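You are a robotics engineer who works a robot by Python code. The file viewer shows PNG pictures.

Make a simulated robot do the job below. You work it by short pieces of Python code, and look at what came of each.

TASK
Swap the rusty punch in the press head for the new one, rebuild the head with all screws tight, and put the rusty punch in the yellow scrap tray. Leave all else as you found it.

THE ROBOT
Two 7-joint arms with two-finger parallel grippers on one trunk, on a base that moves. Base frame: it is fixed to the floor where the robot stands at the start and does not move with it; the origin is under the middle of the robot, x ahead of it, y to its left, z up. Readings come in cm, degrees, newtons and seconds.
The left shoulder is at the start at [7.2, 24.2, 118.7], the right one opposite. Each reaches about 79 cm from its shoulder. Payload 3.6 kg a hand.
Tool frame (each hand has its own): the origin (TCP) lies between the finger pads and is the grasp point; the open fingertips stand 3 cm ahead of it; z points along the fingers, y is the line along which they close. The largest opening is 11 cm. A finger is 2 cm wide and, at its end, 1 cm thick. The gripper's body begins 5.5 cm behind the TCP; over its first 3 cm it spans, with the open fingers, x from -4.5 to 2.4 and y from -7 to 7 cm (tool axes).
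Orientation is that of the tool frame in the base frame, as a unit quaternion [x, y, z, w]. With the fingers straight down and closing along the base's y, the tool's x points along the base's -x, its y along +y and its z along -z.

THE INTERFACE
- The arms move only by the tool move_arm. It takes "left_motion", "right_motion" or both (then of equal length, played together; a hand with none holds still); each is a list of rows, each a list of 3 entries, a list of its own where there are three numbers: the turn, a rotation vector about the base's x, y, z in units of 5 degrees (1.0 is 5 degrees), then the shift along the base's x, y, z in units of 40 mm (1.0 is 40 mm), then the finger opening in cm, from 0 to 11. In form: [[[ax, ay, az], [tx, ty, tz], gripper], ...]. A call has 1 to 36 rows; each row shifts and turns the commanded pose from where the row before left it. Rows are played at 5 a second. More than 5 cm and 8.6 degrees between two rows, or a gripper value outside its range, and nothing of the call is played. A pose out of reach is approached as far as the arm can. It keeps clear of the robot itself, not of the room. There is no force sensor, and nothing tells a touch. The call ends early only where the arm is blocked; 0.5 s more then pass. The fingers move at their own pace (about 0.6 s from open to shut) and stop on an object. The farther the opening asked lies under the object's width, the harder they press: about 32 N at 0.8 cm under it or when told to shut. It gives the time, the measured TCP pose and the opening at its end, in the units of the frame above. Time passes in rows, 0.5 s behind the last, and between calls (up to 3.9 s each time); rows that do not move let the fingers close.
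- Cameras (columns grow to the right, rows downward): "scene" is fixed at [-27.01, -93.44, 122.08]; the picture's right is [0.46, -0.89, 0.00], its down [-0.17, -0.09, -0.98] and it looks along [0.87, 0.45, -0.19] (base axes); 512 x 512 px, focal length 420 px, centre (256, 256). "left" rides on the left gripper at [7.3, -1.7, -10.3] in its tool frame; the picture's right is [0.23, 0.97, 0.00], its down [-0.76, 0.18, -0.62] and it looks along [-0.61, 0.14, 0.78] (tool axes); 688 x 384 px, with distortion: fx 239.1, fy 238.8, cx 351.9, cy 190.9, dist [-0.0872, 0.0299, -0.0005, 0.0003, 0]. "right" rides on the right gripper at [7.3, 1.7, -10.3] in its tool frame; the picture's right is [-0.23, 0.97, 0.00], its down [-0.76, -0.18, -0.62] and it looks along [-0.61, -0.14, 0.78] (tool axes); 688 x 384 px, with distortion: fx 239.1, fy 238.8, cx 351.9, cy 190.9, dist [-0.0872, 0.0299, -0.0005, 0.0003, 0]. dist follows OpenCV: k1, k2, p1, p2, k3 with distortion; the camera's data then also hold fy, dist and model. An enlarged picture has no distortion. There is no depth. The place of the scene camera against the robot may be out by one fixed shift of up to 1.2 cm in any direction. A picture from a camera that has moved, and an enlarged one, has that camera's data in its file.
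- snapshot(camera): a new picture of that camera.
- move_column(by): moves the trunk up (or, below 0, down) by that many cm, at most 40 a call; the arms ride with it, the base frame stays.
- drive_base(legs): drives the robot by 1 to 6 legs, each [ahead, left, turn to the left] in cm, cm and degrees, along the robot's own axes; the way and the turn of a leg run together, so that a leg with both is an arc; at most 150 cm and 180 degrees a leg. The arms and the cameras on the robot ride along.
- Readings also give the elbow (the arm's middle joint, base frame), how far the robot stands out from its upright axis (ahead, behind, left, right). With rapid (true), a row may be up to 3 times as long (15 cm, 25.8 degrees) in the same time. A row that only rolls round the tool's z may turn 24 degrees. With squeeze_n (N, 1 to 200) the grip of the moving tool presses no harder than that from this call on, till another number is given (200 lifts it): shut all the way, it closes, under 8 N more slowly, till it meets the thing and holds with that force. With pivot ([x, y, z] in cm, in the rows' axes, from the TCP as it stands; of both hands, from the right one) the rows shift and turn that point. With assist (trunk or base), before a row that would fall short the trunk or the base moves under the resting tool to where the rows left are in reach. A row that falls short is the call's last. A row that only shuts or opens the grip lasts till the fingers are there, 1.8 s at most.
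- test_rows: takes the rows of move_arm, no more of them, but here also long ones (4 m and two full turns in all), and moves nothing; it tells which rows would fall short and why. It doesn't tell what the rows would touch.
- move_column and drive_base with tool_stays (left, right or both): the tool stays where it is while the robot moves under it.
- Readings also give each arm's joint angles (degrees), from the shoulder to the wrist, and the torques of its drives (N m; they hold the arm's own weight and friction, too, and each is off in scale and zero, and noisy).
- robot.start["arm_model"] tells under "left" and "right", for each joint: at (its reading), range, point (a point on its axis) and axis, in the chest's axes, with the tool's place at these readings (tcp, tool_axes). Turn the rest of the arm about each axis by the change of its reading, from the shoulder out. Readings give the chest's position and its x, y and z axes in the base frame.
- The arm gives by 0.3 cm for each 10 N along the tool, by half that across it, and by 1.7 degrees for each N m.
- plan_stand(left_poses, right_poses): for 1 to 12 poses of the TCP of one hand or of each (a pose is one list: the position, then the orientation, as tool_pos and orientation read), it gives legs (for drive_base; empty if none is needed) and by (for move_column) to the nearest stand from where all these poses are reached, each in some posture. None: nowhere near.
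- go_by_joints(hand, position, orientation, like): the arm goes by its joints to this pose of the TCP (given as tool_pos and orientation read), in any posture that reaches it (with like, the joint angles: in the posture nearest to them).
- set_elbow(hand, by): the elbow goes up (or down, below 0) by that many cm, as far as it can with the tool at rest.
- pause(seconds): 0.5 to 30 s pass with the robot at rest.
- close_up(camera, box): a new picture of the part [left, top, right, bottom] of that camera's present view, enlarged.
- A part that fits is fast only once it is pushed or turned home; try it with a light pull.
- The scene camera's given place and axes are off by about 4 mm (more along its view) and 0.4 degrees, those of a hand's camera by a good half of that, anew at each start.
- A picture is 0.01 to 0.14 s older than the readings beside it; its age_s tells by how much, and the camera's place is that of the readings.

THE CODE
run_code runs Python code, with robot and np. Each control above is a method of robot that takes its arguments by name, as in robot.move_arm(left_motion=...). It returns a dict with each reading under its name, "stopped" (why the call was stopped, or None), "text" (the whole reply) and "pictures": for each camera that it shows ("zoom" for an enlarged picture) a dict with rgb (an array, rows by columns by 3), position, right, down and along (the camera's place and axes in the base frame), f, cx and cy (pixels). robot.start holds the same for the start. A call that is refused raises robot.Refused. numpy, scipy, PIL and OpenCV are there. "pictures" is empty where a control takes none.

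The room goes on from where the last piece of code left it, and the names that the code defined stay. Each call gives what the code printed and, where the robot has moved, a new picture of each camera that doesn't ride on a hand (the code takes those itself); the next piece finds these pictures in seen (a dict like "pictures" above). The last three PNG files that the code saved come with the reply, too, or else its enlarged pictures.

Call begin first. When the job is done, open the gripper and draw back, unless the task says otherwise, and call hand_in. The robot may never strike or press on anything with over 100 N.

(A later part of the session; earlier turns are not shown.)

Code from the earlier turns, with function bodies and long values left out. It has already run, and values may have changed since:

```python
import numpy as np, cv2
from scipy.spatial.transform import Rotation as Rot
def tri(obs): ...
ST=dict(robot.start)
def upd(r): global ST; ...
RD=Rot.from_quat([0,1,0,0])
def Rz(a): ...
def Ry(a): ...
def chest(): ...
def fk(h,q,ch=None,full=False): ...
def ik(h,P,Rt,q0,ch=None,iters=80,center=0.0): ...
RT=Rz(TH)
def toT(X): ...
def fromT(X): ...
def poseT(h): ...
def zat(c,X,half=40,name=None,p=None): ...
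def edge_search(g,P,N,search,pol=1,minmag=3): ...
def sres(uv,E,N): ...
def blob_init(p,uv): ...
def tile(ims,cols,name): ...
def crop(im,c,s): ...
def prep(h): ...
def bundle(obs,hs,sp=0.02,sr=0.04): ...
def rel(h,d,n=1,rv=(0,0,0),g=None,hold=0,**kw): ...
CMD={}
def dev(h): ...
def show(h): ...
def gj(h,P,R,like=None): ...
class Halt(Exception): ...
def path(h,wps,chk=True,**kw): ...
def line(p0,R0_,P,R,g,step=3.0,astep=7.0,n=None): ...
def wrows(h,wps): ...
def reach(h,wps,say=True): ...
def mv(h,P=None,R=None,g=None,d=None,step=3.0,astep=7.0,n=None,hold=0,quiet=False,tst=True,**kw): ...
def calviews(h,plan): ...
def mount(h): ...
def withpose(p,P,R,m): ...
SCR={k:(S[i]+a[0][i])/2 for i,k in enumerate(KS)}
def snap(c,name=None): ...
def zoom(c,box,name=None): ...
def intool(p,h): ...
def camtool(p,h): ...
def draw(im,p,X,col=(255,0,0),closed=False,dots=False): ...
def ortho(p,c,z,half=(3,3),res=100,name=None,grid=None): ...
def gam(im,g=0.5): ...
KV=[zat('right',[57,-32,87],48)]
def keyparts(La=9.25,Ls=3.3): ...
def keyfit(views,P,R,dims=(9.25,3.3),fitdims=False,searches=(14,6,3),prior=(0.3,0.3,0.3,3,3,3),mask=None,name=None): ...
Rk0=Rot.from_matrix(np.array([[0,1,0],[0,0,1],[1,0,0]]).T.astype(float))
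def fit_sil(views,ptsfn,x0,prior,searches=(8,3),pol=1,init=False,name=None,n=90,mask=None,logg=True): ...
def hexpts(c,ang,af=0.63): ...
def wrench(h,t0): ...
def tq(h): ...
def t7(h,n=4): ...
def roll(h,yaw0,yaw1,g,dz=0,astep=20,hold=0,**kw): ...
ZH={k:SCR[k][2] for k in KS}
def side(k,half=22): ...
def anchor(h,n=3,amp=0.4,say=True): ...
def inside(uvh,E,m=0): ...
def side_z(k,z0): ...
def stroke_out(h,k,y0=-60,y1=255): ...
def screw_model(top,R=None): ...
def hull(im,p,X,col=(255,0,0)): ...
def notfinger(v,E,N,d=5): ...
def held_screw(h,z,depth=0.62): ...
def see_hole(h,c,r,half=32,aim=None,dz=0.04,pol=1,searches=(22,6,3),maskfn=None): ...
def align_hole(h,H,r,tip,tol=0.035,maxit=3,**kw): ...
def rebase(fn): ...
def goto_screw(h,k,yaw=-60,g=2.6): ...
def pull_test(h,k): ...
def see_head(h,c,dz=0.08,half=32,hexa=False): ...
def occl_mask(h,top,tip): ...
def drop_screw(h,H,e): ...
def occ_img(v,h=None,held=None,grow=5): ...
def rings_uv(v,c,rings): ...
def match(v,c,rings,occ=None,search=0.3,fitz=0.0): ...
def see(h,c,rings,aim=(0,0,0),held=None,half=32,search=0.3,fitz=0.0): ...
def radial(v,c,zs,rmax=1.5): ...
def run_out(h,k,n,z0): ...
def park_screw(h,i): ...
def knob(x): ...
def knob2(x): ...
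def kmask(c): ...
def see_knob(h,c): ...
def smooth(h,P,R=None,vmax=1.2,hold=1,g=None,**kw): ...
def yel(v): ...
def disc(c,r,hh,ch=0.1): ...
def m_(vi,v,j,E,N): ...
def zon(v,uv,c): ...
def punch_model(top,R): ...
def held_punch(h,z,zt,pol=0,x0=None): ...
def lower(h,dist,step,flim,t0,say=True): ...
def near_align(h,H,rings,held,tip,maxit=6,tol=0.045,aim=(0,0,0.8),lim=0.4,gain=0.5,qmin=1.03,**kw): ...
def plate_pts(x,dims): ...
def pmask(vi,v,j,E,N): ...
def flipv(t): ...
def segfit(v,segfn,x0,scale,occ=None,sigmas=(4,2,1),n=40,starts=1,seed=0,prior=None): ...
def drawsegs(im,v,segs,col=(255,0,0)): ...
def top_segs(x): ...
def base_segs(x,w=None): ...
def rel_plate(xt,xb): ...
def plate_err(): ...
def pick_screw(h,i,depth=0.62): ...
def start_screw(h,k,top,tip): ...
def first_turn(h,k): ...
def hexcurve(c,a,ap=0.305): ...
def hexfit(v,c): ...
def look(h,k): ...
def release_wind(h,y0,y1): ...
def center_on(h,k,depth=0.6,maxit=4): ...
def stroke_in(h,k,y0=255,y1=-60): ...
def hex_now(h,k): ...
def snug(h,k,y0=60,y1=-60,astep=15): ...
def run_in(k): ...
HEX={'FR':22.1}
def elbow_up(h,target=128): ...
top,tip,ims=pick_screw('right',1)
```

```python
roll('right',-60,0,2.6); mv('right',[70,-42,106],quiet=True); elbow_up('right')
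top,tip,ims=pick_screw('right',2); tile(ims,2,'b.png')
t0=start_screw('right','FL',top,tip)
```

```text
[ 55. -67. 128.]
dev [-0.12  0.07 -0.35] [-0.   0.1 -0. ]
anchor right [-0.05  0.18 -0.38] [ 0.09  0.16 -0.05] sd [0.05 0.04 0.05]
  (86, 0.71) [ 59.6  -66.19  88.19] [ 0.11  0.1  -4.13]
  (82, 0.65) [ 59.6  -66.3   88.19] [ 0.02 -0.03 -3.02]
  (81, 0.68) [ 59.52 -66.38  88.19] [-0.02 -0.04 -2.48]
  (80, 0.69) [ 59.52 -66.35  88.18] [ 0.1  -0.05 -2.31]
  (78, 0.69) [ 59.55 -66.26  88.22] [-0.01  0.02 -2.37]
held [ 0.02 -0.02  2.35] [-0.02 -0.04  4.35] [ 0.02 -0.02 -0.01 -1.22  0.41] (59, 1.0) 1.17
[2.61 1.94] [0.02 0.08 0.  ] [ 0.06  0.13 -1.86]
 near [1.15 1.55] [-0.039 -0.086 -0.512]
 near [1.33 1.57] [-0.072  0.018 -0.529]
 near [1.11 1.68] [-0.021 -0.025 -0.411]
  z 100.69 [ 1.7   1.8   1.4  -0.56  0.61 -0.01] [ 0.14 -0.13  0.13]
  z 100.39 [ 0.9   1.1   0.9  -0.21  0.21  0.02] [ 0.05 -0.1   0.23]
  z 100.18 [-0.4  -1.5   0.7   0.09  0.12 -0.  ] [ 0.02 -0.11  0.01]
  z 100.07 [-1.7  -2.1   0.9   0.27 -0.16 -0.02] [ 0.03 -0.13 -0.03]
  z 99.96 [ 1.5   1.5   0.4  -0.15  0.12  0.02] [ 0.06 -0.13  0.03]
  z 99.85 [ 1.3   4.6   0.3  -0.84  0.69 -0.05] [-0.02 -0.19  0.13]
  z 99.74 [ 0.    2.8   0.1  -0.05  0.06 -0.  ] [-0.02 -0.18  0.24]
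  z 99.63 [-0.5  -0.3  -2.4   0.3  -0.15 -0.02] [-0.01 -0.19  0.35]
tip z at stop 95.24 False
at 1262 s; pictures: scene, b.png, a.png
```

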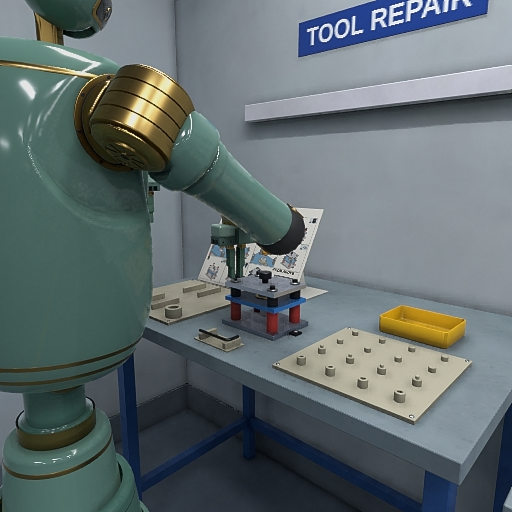

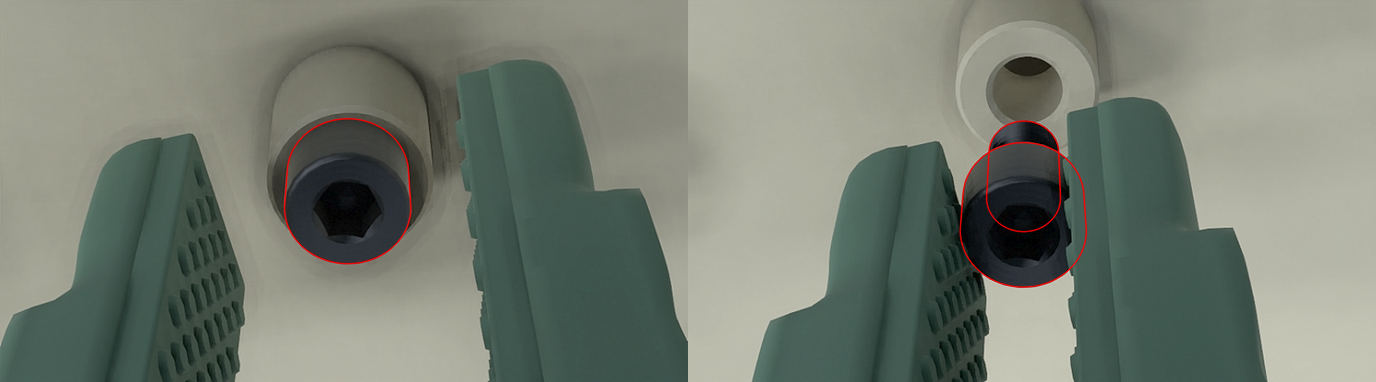

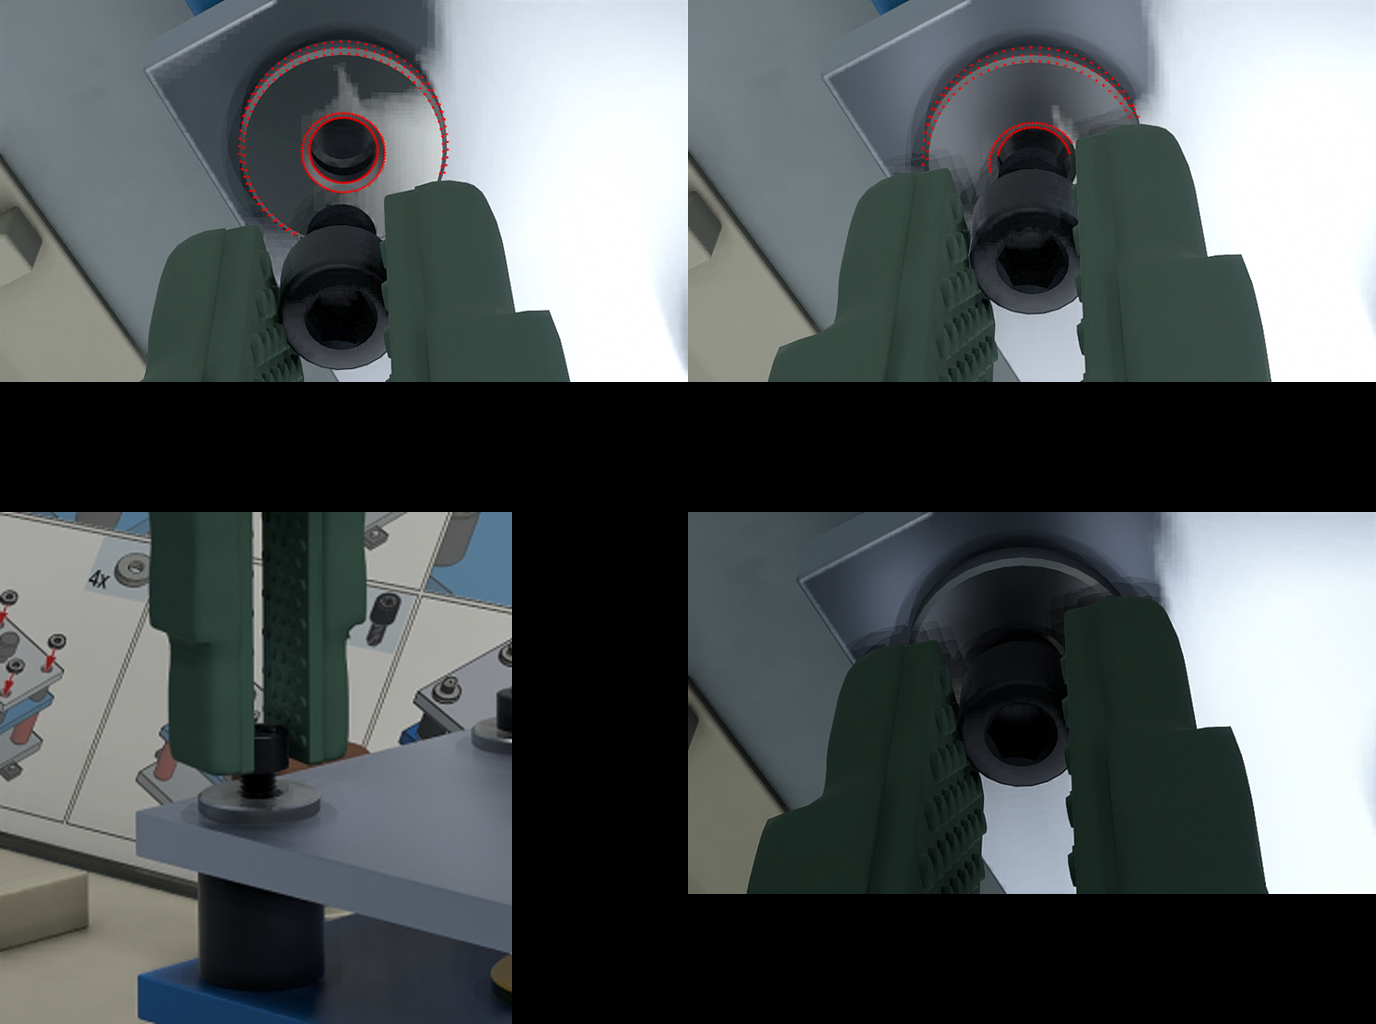

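```python
HEX['FL']=run_in('FL')
```

```text
t7 0.02 [ 0.06 -0.01  0.1 ] 1.17
t7 0.04 [ 0.07 -0.05  0.1 ] 1.17
pull [ 6.6   5.8   9.4  -0.64  0.7   0.12] -0.4
elbow [ 59. -53. 123.]
11.9 97.613
FL e [ 0.04  0.01 -0.  ] w 1.15 1.15 t7 0.0 hex 56.5 side 97.515 ZH 97.39
FL e [0.03 0.05 0.06] w 1.19 1.19 t7 0.05 hex 44.9 side 97.355 ZH 97.28
FL e [-0.   -0.03 -0.04] w 1.2 1.2 t7 0.06 hex 30.1 side 97.234 ZH 97.17
FL e [ 0.02 -0.01 -0.07] w 1.21 1.21 t7 0.08 hex 13.4 side 97.141 ZH 97.06
FL e [ 0.    0.02 -0.01] w 1.07 1.11 t7 0.29 hex 8.2 side 97.047 ZH 96.99
FL snug t7 0.17 w 1.17 hex 6.7 side 97.045
FL snug t7 0.15 w 1.16 hex 5.3 side 97.039
elbow [ 59. -54. 123.]
at 1347 s; pictures: scene, b.png, a.png
```

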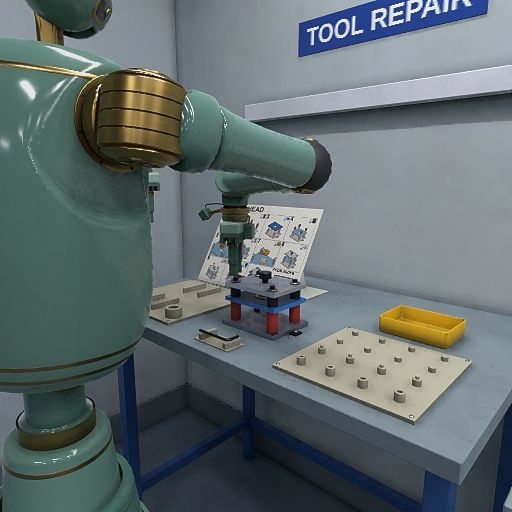

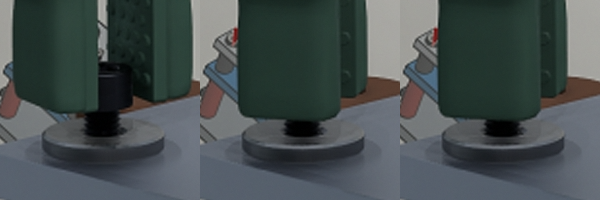

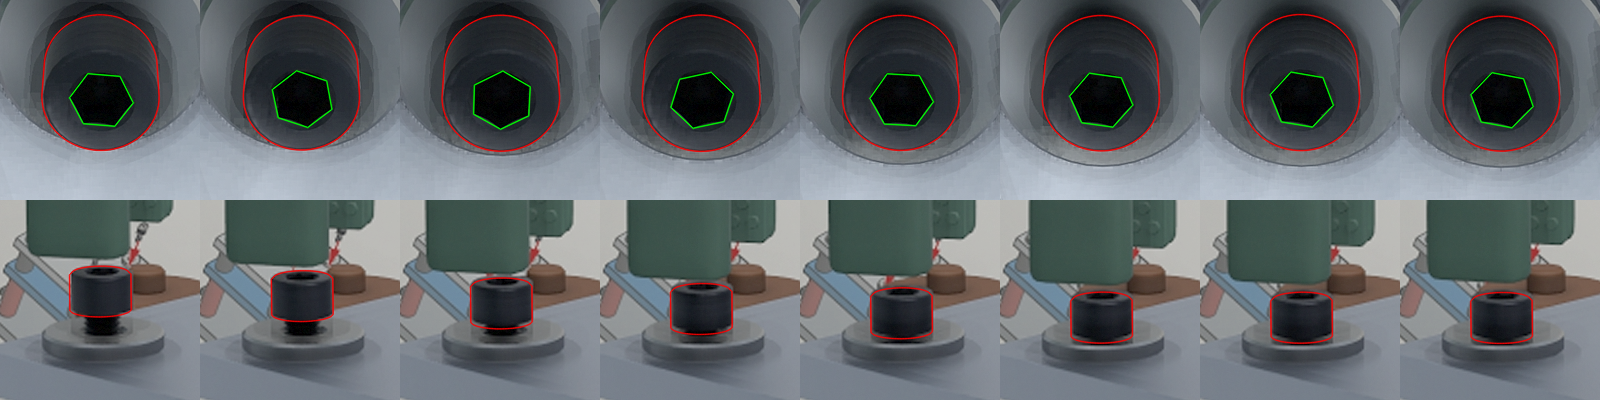

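```python
roll('right',-60,0,2.6); mv('right',[66,-56,112],quiet=True); elbow_up('right',132); anchor('right',2); mv('right',R=RD,quiet=True)
KR0=Rz(-0.45)*Rk0; KP0=np.array([55.90,-36.46,87.22])
def left_in_key(beta=35,a=5.3,deep=0.75):
    A=np.array([1.,0,0]);Nn=np.array([0,1.,0]);Ss=np.array([0,0,1.]); b=np.radians(beta)
    z0=-np.cos(np.pi/6)*Nn+0.5*Ss; z=np.cos(b)*z0-np.sin(b)*A; x=np.cos(b)*A+np.sin(b)*z0; y=np.cross(z,x)
    return a*A-z*(3-deep),Rot.from_matrix(np.c_[x,y,z])
def right_in_key(a=0.6,deep=1.6):
    return np.array([a,0,-(3-deep)]),Rz(180)
def comp(P,R,pr): return P+R.apply(pr[0]),R*pr[1]
LK=left_in_key(deep=1.0); RK=right_in_key()
PL,RL=comp(KP0,KR0,LK); print(PL,(RL*RD.inv()).as_euler('xyz',degrees=True))
def boxpts(lo,hi,n=7): return np.stack(np.meshgrid(*[np.linspace(a,b,n) for a,b in zip(lo,hi)],indexing='ij'),-1).reshape(-1,3)
def hand_pts(h,w):
    sg=1 if h=='right' else -1
    f=[boxpts([-1,s*w/2,1.4],[1,s*(w/2+1.0),3],5) for s in (1,-1)]+[boxpts([-1,s*w/2,-5.5],[1,s*(w/2+1.8),1.4],7) for s in (1,-1)]
    return dict(fing=np.vstack(f),body=np.vstack([boxpts([-4.5,-7,-8.5],[2.4,7,-5.5],13),boxpts([-4.5,-7,-13],[4,7,-8.5],11),boxpts([-5,-5,-23],[5,5,-13],9),boxpts([5,1.7*sg-2.5,-15],[11,1.7*sg+2.5,-8.5])]))
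hp=hand_pts('left',1.5); F=RL.apply(hp['fing'])+PL; B=RL.apply(hp['body'])+PL
print('finger min z',F[:,2].min().round(2),'low finger v range',F[F[:,2]<87.1][:,1].min().round(2),F[F[:,2]<87.1][:,1].max().round(2),'body min z',B[B[:,2].argmin()].round(1),'over table',B[B[:,0]>52][:,2].min().round(1),'min u',B[:,0].min().round(1))
from scipy.spatial import cKDTree
A_=hand_pts('left',1.8);B_=hand_pts('right',2.0)
for ka in A_:
    for kb in B_: print(ka,kb,cKDTree(LK[1].apply(A_[ka])+LK[0]).query(RK[1].apply(B_[kb])+RK[0])[0].min().round(2))
cp,cR=chest(); ch2=(cp+fromT([-10,0,0]),cR)
q,e=ik('left',fromT(PL),RT*RL,ST['left_joint angles'],ch2,center=0.5); print('pick',q.round(0),e,toT(fk('left',q,ch2,True)[2][3]).round(0))
for yaw,tilt,P in ((35,35,[62,-30,104]),(35,45,[62,-30,104]),(20,45,[62,-32,104]),(45,50,[62,-28,104])):
    KR=Rz(yaw)*Ry(tilt)*Rk0; out=[]
    for h,pr in (('left',LK),('right',RK)):
        Pq,Rq=comp(np.array(P,float),KR,pr); q,e=ik(h,fromT(Pq),RT*Rq,ST[h+'_joint angles'],ch2,center=0.5); pts=fk(h,q,ch2,True)[2]
        print(yaw,tilt,h,q.round(0),round(e,2),'elbow',toT(pts[3]).round(0),'wrist',toT(pts[5]).round(0),'body minz',(Rq.apply(hand_pts(h,2)['body'])+Pq)[:,2].min().round(1))
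```

```text
[ 46. -77. 131.]
dev [ 0.   -0.07 -0.41] [-0.   0.2 -0. ]
anchor right [ 0.1  -0.04 -0.18] [-0.01 -0.01 -0.  ] sd [0.06 0.08 0.05]
[ 55.13150852 -30.00661243  88.63881296] [  35.17673778  -29.78400984 -109.74534274]
finger min z 85.14 low finger v range -32.55 -29.32 body min z [ 51.3 -16.1  87.1] over table 87.9 min u 40.0
fing fing 2.31
fing body 3.14
body fing 5.17
body body 0.82
pick [ 34.  22. -68. 101.  40. -56. -15.] 0.00014334593499846027 [ 34.   7. 103.]
35 35 left [ 65.  32. -70. 113.  84. -80.  45.] 0.0 elbow [ 43.  12. 116.] wrist [ 53. -15. 121.] body minz 106.2
35 35 right [ 52.  34. -69. 122.  39. -73. -22.] 0.0 elbow [ 39. -66. 111.] wrist [ 48. -39. 116.] body minz 102.2
35 45 left [ 63.  32. -66. 109.  93. -77.  39.] 0.0 elbow [ 42.  12. 115.] wrist [ 56. -13. 121.] body minz 106.0
35 45 right [ 59.  32. -71. 119.  56. -82. -20.] 0.0 elbow [ 42. -65. 114.] wrist [ 50. -38. 118.] body minz 103.9
20 45 left [ 63.  26. -62.  97. 107. -85.  18.] 0.0 elbow [ 44.   9. 115.] wrist [ 60. -14. 121.] body minz 106.0
20 45 right [ 63.  31. -76. 121.  53. -96.   3.] 0.0 elbow [ 43. -65. 115.] wrist [ 48. -36. 118.] body minz 103.9
45 50 left [ 60.  36. -65. 114.  89. -74.  50.] 0.0 elbow [ 41.  14. 115.] wrist [ 54. -12. 120.] body minz 105.9
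45 50 right [ 63.  30. -72. 113.  67. -80. -33.] 0.0 elbow [ 43. -64. 115.] wrist [ 52. -37. 120.] body minz 104.8
at 1354 s; pictures: scene
```

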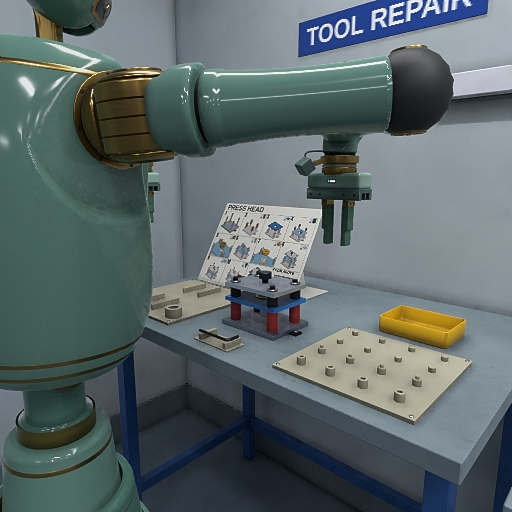

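```python
print('stand corner',tri([(KV[0],(569,17)),(KV[1],(495,231)),(KV[2],(553,30))]),'rest top',tri([(KV[0],(531,268)),(KV[1],(348,291)),(KV[2],(515,251))]))
LK=left_in_key(beta=33,a=5.45,deep=0.6); PL,RL=comp(KP0,KR0,LK)
hp=hand_pts('left',1.3); F=RL.apply(hp['fing'])+PL; B=RL.apply(hp['body'])+PL
print('finger min z',F[:,2].min().round(2),'low finger v range',F[F[:,2]<87.0][:,1].min().round(2),F[F[:,2]<87.0][:,1].max().round(2),'over table',B[B[:,0]>52][:,2].min().round(1))
A_=hand_pts('left',1.8); print('body-body',cKDTree(LK[1].apply(A_['body'])+LK[0]).query(RK[1].apply(B_['body'])+RK[0])[0].min().round(2))
rebase(lambda:robot.drive_base(legs=[[-12,0,0]])); show('left'); show('right')
mv('left',[54,-20,110],Rz(-100)*RD,g=1.3)
print(reach('left',line(*CMD['left'],PL+[0,0,9],RL,1.3)+line(PL+[0,0,9],RL,PL,RL,1.3)))
```

```text
stand corner (array([ 54.99, -26.51,  85.02]), array([0.07, 0.05, 0.07])) rest top (array([ 60.75, -27.91,  85.13]), array([0.22, 0.34, 0.38]))
finger min z 85.49 low finger v range -32.17 -29.61 over table 88.7
body-body 0.92
 [4.32, -29.24, -14.6] [47.7, 31.8, 58.4, 56.9] [ 14.48384342 -26.98544941 128.83      ]
anchor left [ 0.    0.05 -0.03] [ 0.01 -0.04 -0.09] sd [0.07 0.07 0.06]
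anchor right [-0.04  0.05 -0.03] [-0.04 -0.1   0.02] sd [0.08 0.05 0.06]
left cmd [ 50.03   2.74 111.97] rpy [0. 0. 0.] dev [-0.15 -0.17  0.14] [-0.1  0.1  0.3] w 5.25 q [87, 66, -77, 122, 132, -119, 96]
right cmd [ 54.21 -56.11 111.76] rpy [-0.  0.  0.] dev [ 0.12 -0.08 -0.  ] [0.1 0.1 0.1] w 2.64 q [102, 61, -96, 113, 129, -109, 87]
left cmd [ 54. -20. 110.] rpy [   0.    0. -100.] dev [-0.06  0.11  0.13] [-0.2 -0.  -0.3] w 1.24 q [78, 22, -70, 105, 129, -136, 28]
True
at 1367 s; pictures: scene
```

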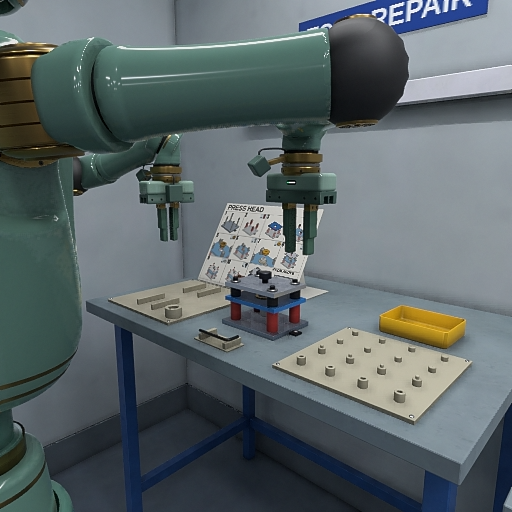

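```python
zL=RL.apply([0,0,1])
mv('left',PL-zL*5+[0,0,6],RL,hold=1); mv('left',PL-zL*3,RL,step=1.2,hold=1); anchor('left',2)
mv('left',PL-zL*3,RL,hold=1,quiet=True,tst=False)
zl=zat('left',KP0+[0.8,5,0],62); zs=zat('scene',KP0+[0,4,0.5],32)
def kmask2(vi,v,E): 
    return np.array([not occs[vi][int(b),int(a)] for a,b in E],bool)
occs=[occ_img(zl,grow=7)]
Pk,Rk,x=keyfit([zl],KP0,KR0,dims=(9.2,3.25),prior=(.2,.04,.2,.3,.5,.3),mask=kmask2,name='a.png'); P,R=camtool(zl,'left'); print(Pk.round(2),'tool vs cmd',(P-CMD['left'][0]).round(2))
want=comp(Pk,Rk,LK)[0]; print('want - tool (tool axes)',R.inv().apply(want-P).round(2))
tile([zs['rgb'],snap('left')['rgb']],2,'b.png')
```

```text
left cmd [ 52.87 -26.96  98.59] rpy [  34.5  -28.1 -108.4] dev [-0.04  0.09  0.12] [ 0.1  0.3 -0.2] w 1.24 q [28, 20, -49, 119, 55, -87, -14]
left cmd [ 53.7  -28.05  91.14] rpy [  34.5  -28.1 -108.4] dev [0.07 0.16 0.02] [-0.   0.3 -0.3] w 1.24 q [24, 19, -51, 106, 46, -71, -25]
anchor left [-0.06  0.03  0.01] [-0.03  0.31 -0.26] sd [0.08 0.04 0.06]
keyfit [-7.00e-03 -1.00e-02  8.00e-03  6.20e-02  1.66e-01  1.92e-01  9.20e+00
  3.25e+00] n 117 med 0.82
[ 55.91 -36.47  87.21] tool vs cmd [-0.16 -0.12  0.  ]
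want - tool (tool axes) [0.12 0.11 2.99]
at 1373 s; pictures: scene, a.png, b.png
```

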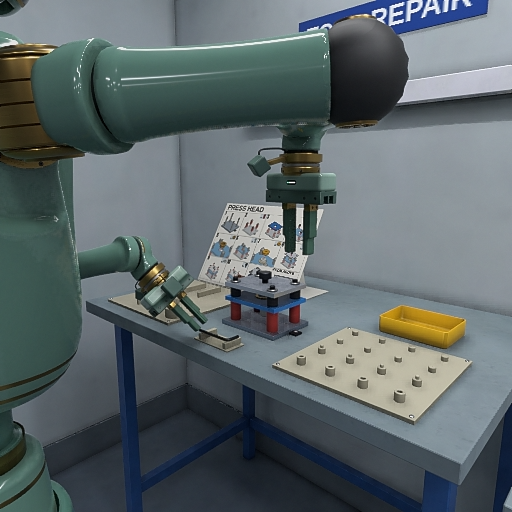

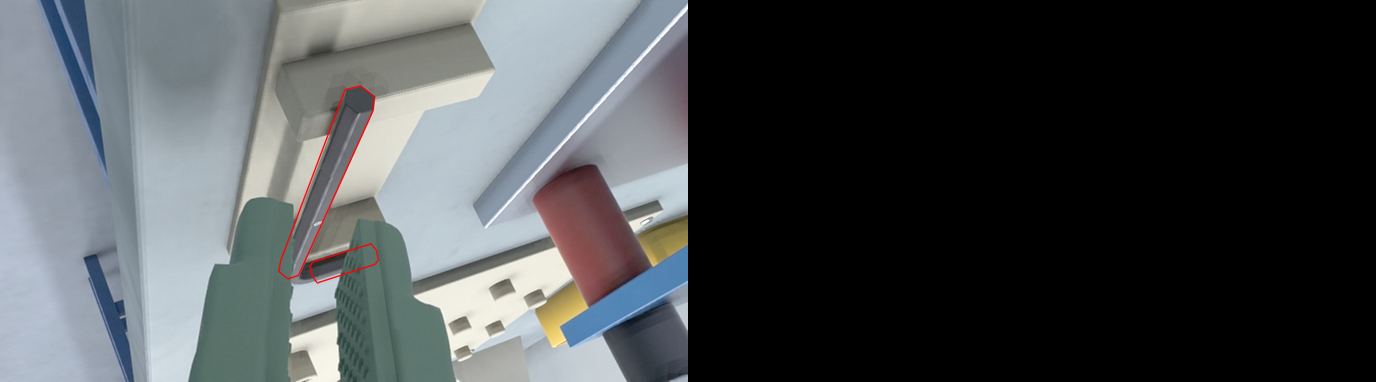

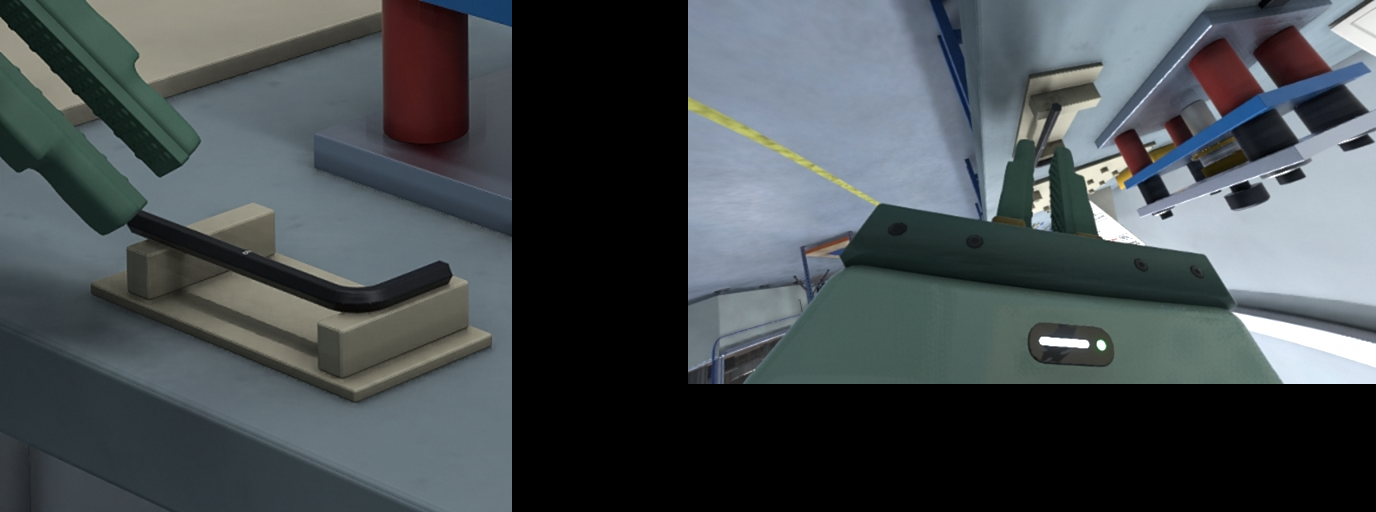

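```python
mv('left',d=RL.apply([0.08,0.09,2.1]),step=0.7,hold=1,tst=False); t0=tq('left')
def keyview_left(name=None,P0_=None,R0_=None):
    global occs
    zl=zat('left',CMD['left'][0]+CMD['left'][1].apply([1.2,0,3]),50); occs=[occ_img(zl,grow=7)]
    Pk,Rk,x=keyfit([zl],KP0 if P0_ is None else P0_,KR0 if R0_ is None else R0_,dims=(9.2,3.25),prior=(.2,.04,.2,.3,.3,.3),mask=kmask2,name=name,searches=(8,4,3)); P,R=camtool(zl,'left')
    e=R.inv().apply(comp(Pk,Rk,LK)[0]-P); print('want - tool',e.round(2)); return e
e=keyview_left('a.png'); ims=[zat('scene',KP0+[0,4,0.5],26)['rgb']]
assert abs(e[1])<0.22
mv('left',d=RL.apply([0,e[1]*0.5,min(e[2],1.0)]),step=0.35,hold=1,tst=False); print(wrench('left',t0)); e=keyview_left('b.png'); ims.append(zat('scene',KP0+[0,4,0.5],26)['rgb']); tile(ims,2,'c.png')
```

```text
left cmd [ 54.67 -29.14  89.62] rpy [  34.5  -28.1 -108.4] dev [-0.04  0.21 -0.03] [-0.2 -0.4  0.4] w 1.24 q [24, 16, -52, 102, 43, -67, -27]
keyfit [ 0.11  -0.035  0.063  0.056  0.054 -0.012  9.2    3.25 ] n 87 med 1.2
want - tool [-0.19 -0.04  1.08]
left cmd [ 55.07 -29.68  88.89] rpy [  34.5  -28.1 -108.4] dev [-0.05  0.23  0.08] [-0.2 -0.4  0.4] w 1.24 q [25, 15, -52, 99, 43, -65, -28]
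[ 2.5  -2.   -2.7  -0.15 -0.09 -0.25]
keyfit [ 0.05  -0.066  0.275  0.162  0.409  0.037  9.2    3.25 ] n 106 med 1.09
want - tool [-0.11 -0.02  0.09]
at 1375 s; pictures: scene, a.png, b.png, c.png
```

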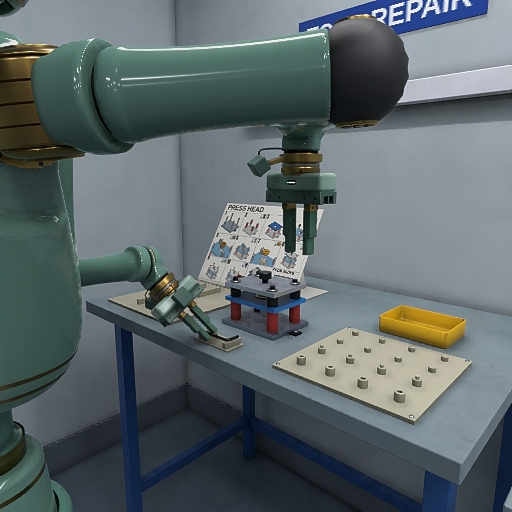

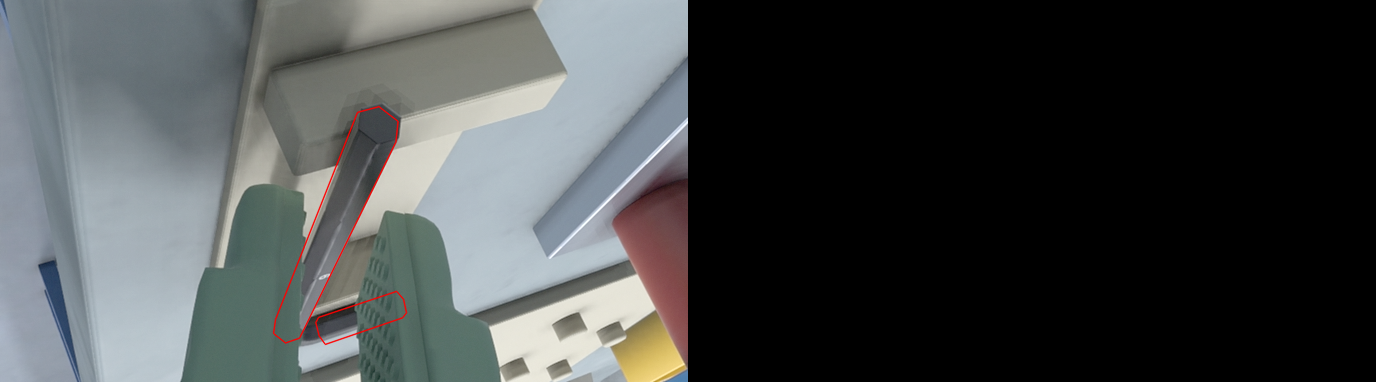

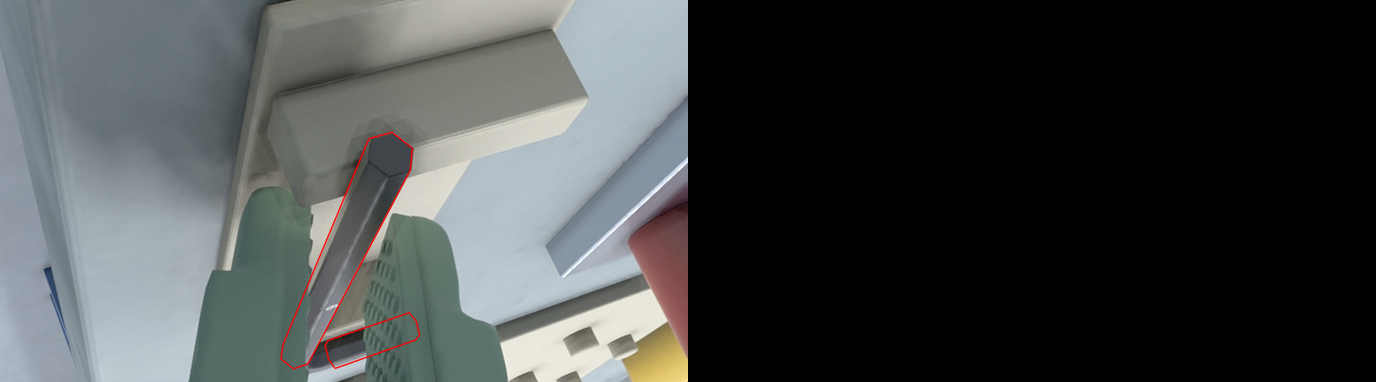

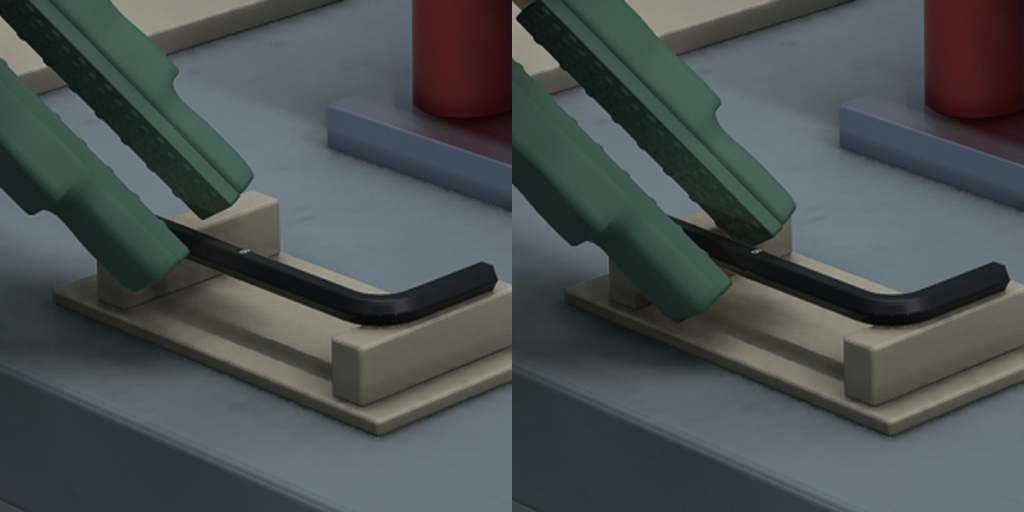

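```python
KEYPICK=(CMD['left'],poseT('left'),camtool(snap('left'),'left'))
mv('left',g=0,hold=3); ims=[zat('scene',KP0+[0,4,0.5],26)['rgb']]; print(wrench('left',t0))
mv('left',d=[0,0,2],step=0.3,hold=1); ims.append(zat('scene',KP0+[0,4,0.5],26)['rgb']); tile(ims,2,'c.png')
zat('left',CMD['left'][0]+CMD['left'][1].apply([1.2,0,3]),50,'a.png')
```

```text
left cmd [ 55.07 -29.68  88.89] rpy [  34.5  -28.1 -108.4] dev [-0.01  0.2   0.04] [-0.2 -0.4  0.4] w 0.52 q [25, 15, -52, 99, 43, -65, -28]
[ 0.1  -0.1  -0.6  -0.14 -0.06 -0.19]
left cmd [ 55.07 -29.68  90.89] rpy [  34.5  -28.1 -108.4] dev [-0.07  0.14  0.04] [-0.2 -0.4  0.4] w 0.52 q [26, 16, -52, 102, 44, -70, -25]
at 1378 s; pictures: scene, c.png, a.png
```

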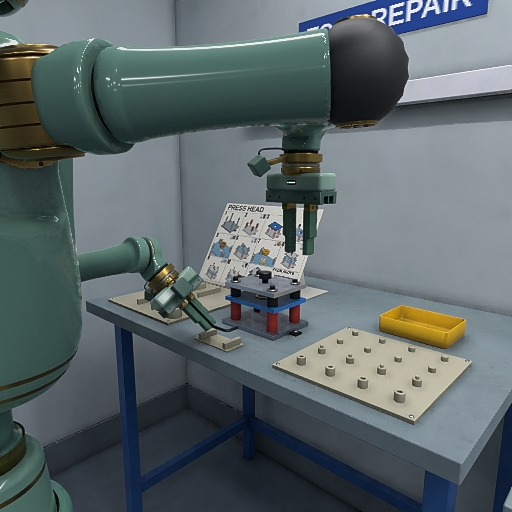

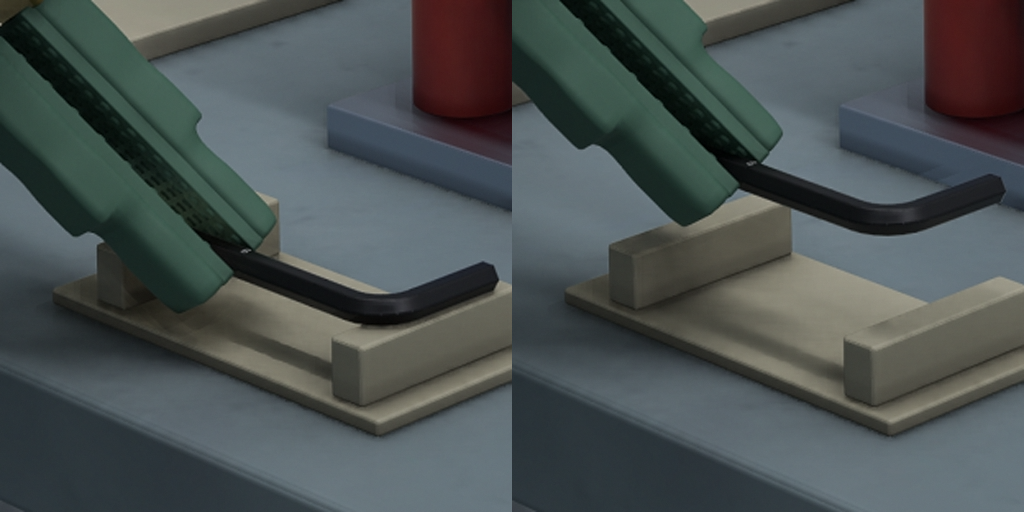

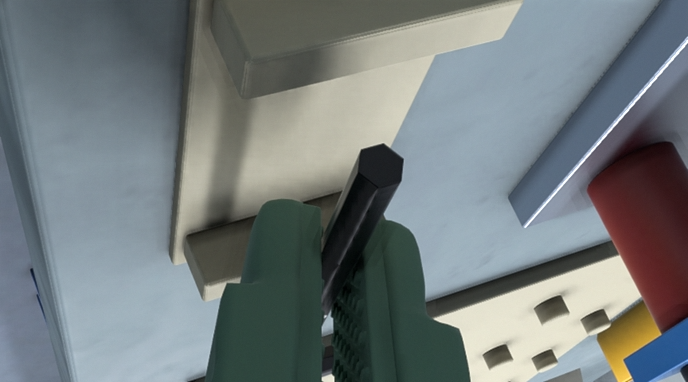

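```python
KH=np.array([59.,-31,103]); KRH=Rz(35)*Ry(45)*Rk0
PLh,RLh=comp(KH,KRH,LK); PRh,RRh=comp(KH,KRH,RK); zR=RRh.apply([0,0,1])
mv('left',d=[0,0,6],step=1.5,quiet=True); smooth('left',PLh,RLh,vmax=1.5); show('left')
mv('right',[54,-48,110],Rz(80)*RD,g=2.2)
pre=PRh-zR*4-RRh.apply([-4,0,0])
assert reach('right',line(*CMD['right'],pre,RRh,2.2)+line(pre,RRh,PRh-zR*4,RRh,2.2)+line(PRh-zR*4,RRh,PRh,RRh,2.2))
mv('right',pre,RRh,step=2,astep=6,hold=1); anchor('right',2); mv('right',PRh-zR*4,RRh,step=1,hold=1)
zr=zat('right',KH+KRH.apply([2,0,1]),56); occs=[occ_img(zr,grow=7)]
Pk,Rk,x=keyfit([zr],KH,KRH,dims=(9.2,3.25),prior=(.3,.3,.15,1,1.5,1),mask=kmask2,name='a.png',searches=(22,10,5,3)); P,R=camtool(zr,'right')
want,Rw=comp(Pk,Rk,RK); print('want - tool',R.inv().apply(want-P).round(2),(R.inv()*Rw).as_rotvec(degrees=True).round(1))
tile([zat('scene',KH,45)['rgb'],snap('right')['rgb']],2,'b.png')
```

```text
left cmd [ 55.55 -25.17 104.94] rpy [-17.7 -31.7 -45.5] dev [-0.02  0.06  0.14] [0.2 0.1 0.1] w 0.52 q [40, 15, -37, 110, 92, -114, 44]
right cmd [ 54. -48. 110.] rpy [ 0.  0. 80.] dev [ 0.11 -0.14 -0.11] [-0.   0.2  0.1] w 2.14 q [90, 49, -85, 114, 126, -114, 22]
right cmd [ 57.82 -35.98 106.82] rpy [-45.  -0. 125.] dev [0.06 0.18 0.03] [-0.1 -0.2  0.1] w 2.14 q [65, 45, -74, 126, 59, -76, -21]
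anchor right [0.05 0.13 0.04] [-0.03 -0.15  0.09] sd [0.07 0.05 0.04]
right cmd [ 55.53 -32.7  106.82] rpy [-45.   0. 125.] dev [ 0.   -0.05 -0.08] [-0.  -0.1  0. ] w 2.14 q [64, 40, -76, 129, 58, -84, -12]
keyfit [ 1.48e-01  5.10e-02 -2.00e-03 -1.03e-01  3.52e-01  7.40e-02  9.20e+00
  3.25e+00] n 94 med 0.89
want - tool [-0.06 -0.14  3.93] [-0.1 -0.4  0.3]
at 1392 s; pictures: scene, a.png, b.png
```

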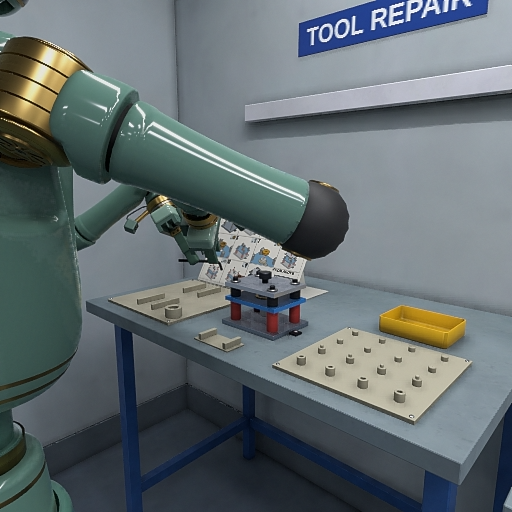

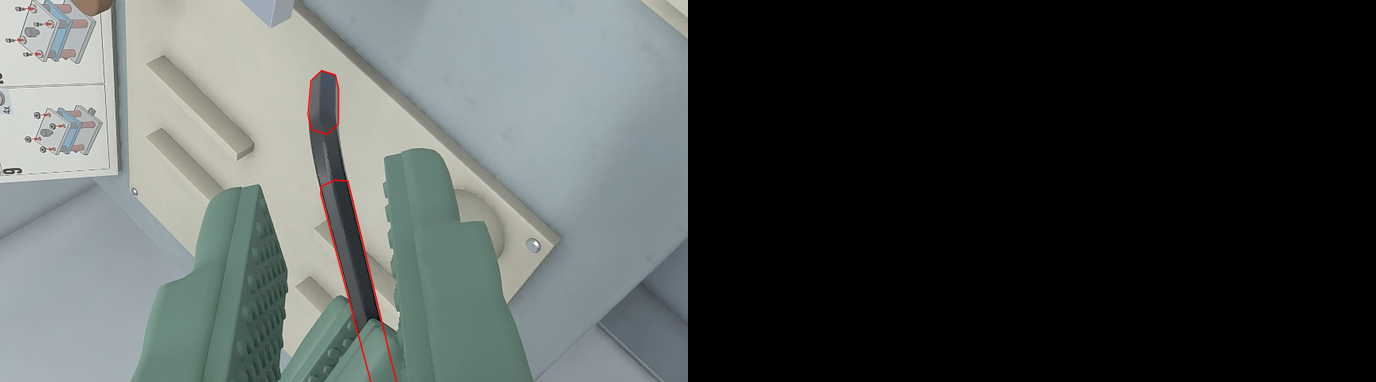

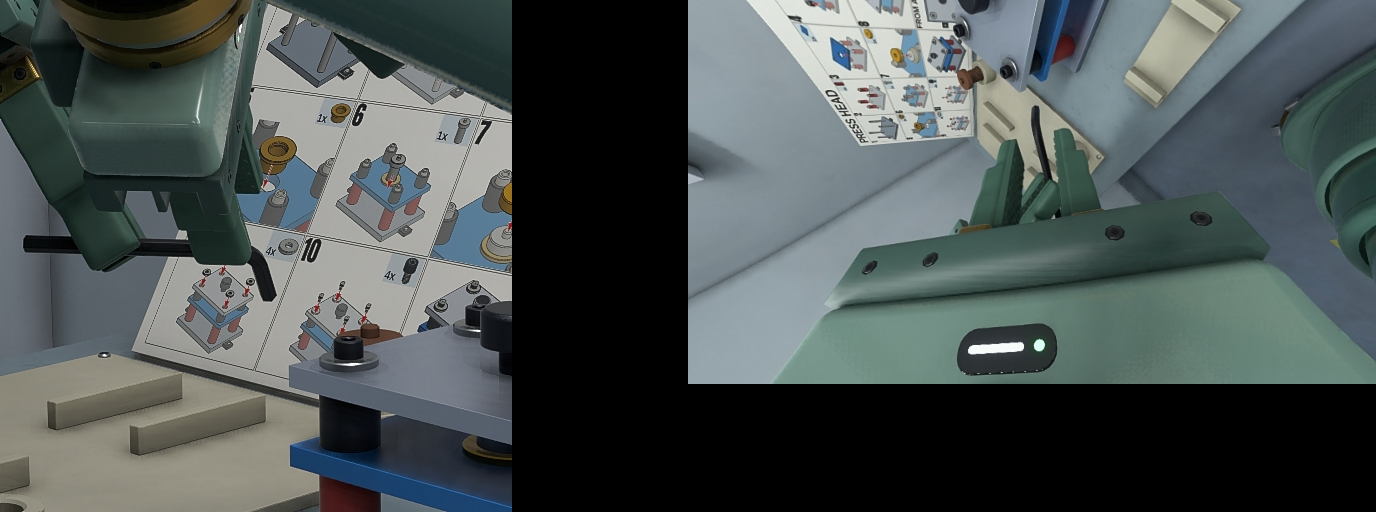

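```python
def keyview_right(name=None,P0_=None,R0_=None,prior=(.3,.3,.12,1,1.5,1),searches=(14,7,4,3)):
    global occs
    zr=zat('right',CMD['right'][0]+CMD['right'][1].apply([0.3,0,3.2]),40); occs=[occ_img(zr,grow=6)]
    Pk,Rk,x=keyfit([zr],P0_,R0_,dims=(9.2,3.25),prior=prior,mask=kmask2,name=name,searches=searches); P,R=camtool(zr,'right')
    want,Rw=comp(Pk,Rk,RK); e=R.inv().apply(want-P); print('want - tool',e.round(2),(R.inv()*Rw).as_rotvec(degrees=True).round(1)); return e,Pk,Rk
mv('right',d=RRh.apply([-0.05,-0.1,2.4]),step=0.8,hold=1); e,Pk2,Rk2=keyview_right('a.png',Pk,Rk)
assert abs(e[1])<0.4
mv('right',d=RRh.apply([e[0]*0.6,e[1]*0.6,1.53]),step=0.5,hold=1); e,Pk2,Rk2=keyview_right('b.png',Pk,Rk); show('left')
zat('scene',KH,40,'c.png')
```

```text
right cmd [ 56.95 -31.64 105.19] rpy [-45.   0. 125.] dev [ 0.1  -0.04 -0.08] [-0.  -0.1  0.2] w 2.14 q [63, 37, -77, 124, 55, -81, -15]
keyfit [-0.113  0.081  0.052 -0.085 -0.936  0.289  9.2    3.25 ] n 78 med 0.4
want - tool [-0.1  -0.01  1.48] [0.1 0.6 0.5]
right cmd [ 57.8  -30.97 104.11] rpy [-45.   0. 125.] dev [ 0.12 -0.   -0.12] [-0.  -0.1  0. ] w 2.14 q [62, 35, -77, 121, 53, -79, -16]
keyfit [ 1.46e-01 -6.30e-02  2.90e-02  6.43e-01 -7.72e-01  5.00e-03  9.20e+00
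  3.25e+00] n 52 med 0.25
want - tool [-0.06 -0.05  0.13] [-0.6  0.3  0.2]
left cmd [ 55.55 -25.17 104.94] rpy [-17.7 -31.7 -45.5] dev [-0.02  0.05  0.14] [ 0.3 -0.   0.2] w 0.52 q [40, 15, -37, 110, 92, -114, 44]
at 1395 s; pictures: scene, a.png, b.png, c.png
```

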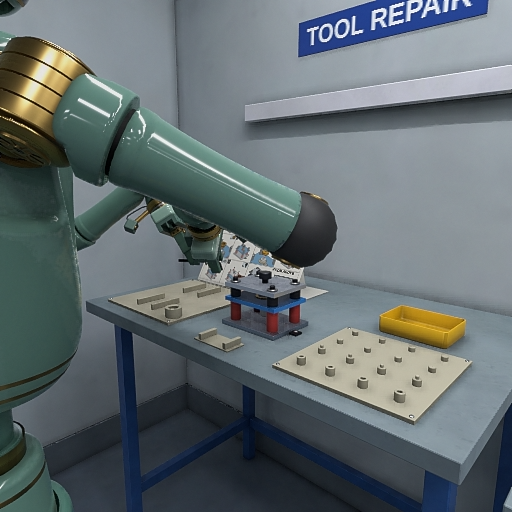

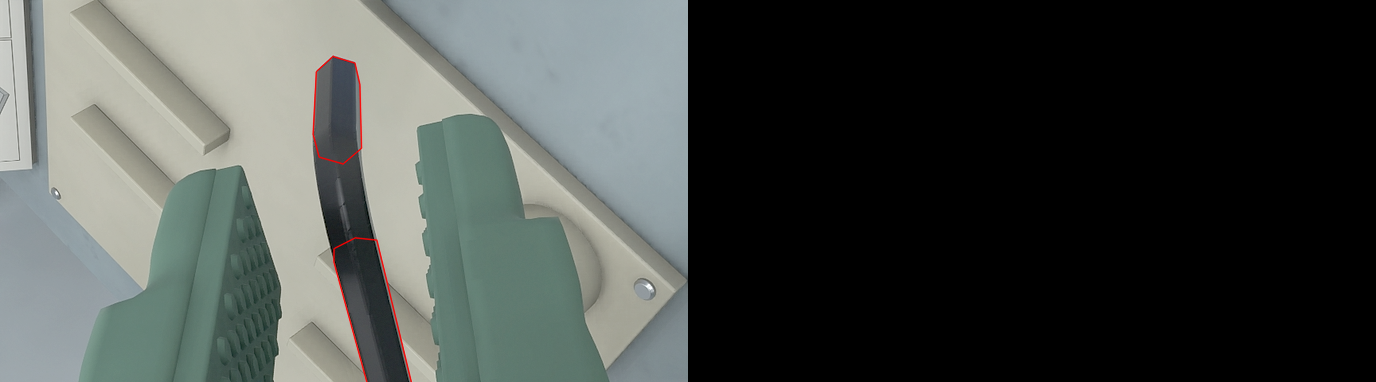

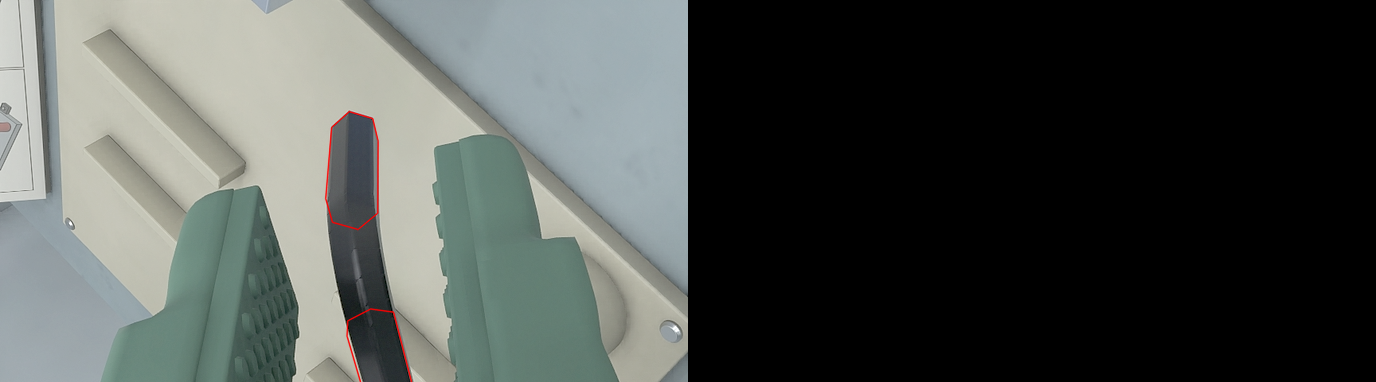

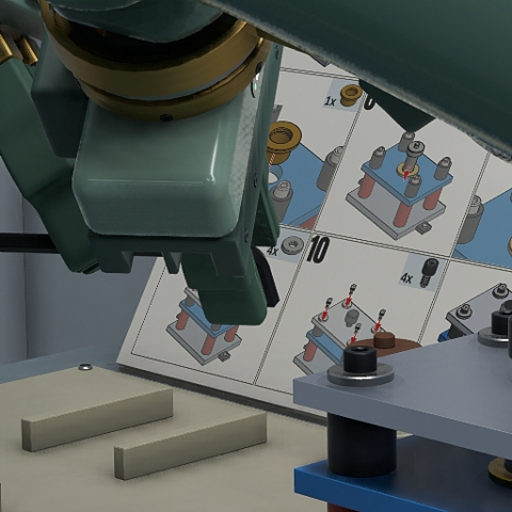

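```python
mv('right',g=0,hold=4); HAND=dict(left=CMD['left'],right=CMD['right'],lp=poseT('left'),rp=poseT('right'))
assert 0.35<ST['right_width']<0.7
mv('left',g=1.8,hold=3); zLh=RLh.apply([0,0,1]); mv('left',d=-zLh*4,step=0.8,hold=1,quiet=True); print(ST['right_width'])
# view the key from the left camera too, for its depth in the right hand
zr=zat('right',CMD['right'][0]+CMD['right'][1].apply([0.3,0,3.2]),40); mv('left',g=7,hold=2,quiet=True); zl=zat('left',KH+KRH.apply([3,0,1]),70)
P,R=camtool(zr,'right'); occs=[occ_img(zr,grow=6),occ_img(zl,grow=6)]
Pk3,Rk3,x=keyfit([zr,zl],Pk2,Rk2,dims=(9.2,3.25),prior=(.3,.3,.3,1,1.5,1),mask=kmask2,name='a.png',searches=(14,7,4,3))
print('key in right tool',R.inv().apply(Pk3-P).round(2),((R.inv()*Rk3)*Rz(180)).as_rotvec(degrees=True).round(1))
```

```text
right cmd [ 57.8  -30.97 104.11] rpy [-45.   0. 125.] dev [ 0.15 -0.04 -0.15] [ 0.4  0.1 -0.1] w 0.51 q [62, 36, -77, 121, 53, -79, -16]
left cmd [ 55.55 -25.17 104.94] rpy [-17.7 -31.7 -45.5] dev [-0.03  0.09  0.11] [ 0.2 -0.  -0. ] w 1.83 q [40, 15, -37, 110, 92, -114, 43]
0.51
keyfit [-0.19   0.079 -0.312 -0.178 -0.592 -0.045  9.2    3.25 ] n 140 med 1.65
key in right tool [ 0.43 -0.02  1.08] [-0.3  1.3 -0.2]
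at 1400 s; pictures: scene, a.png
```

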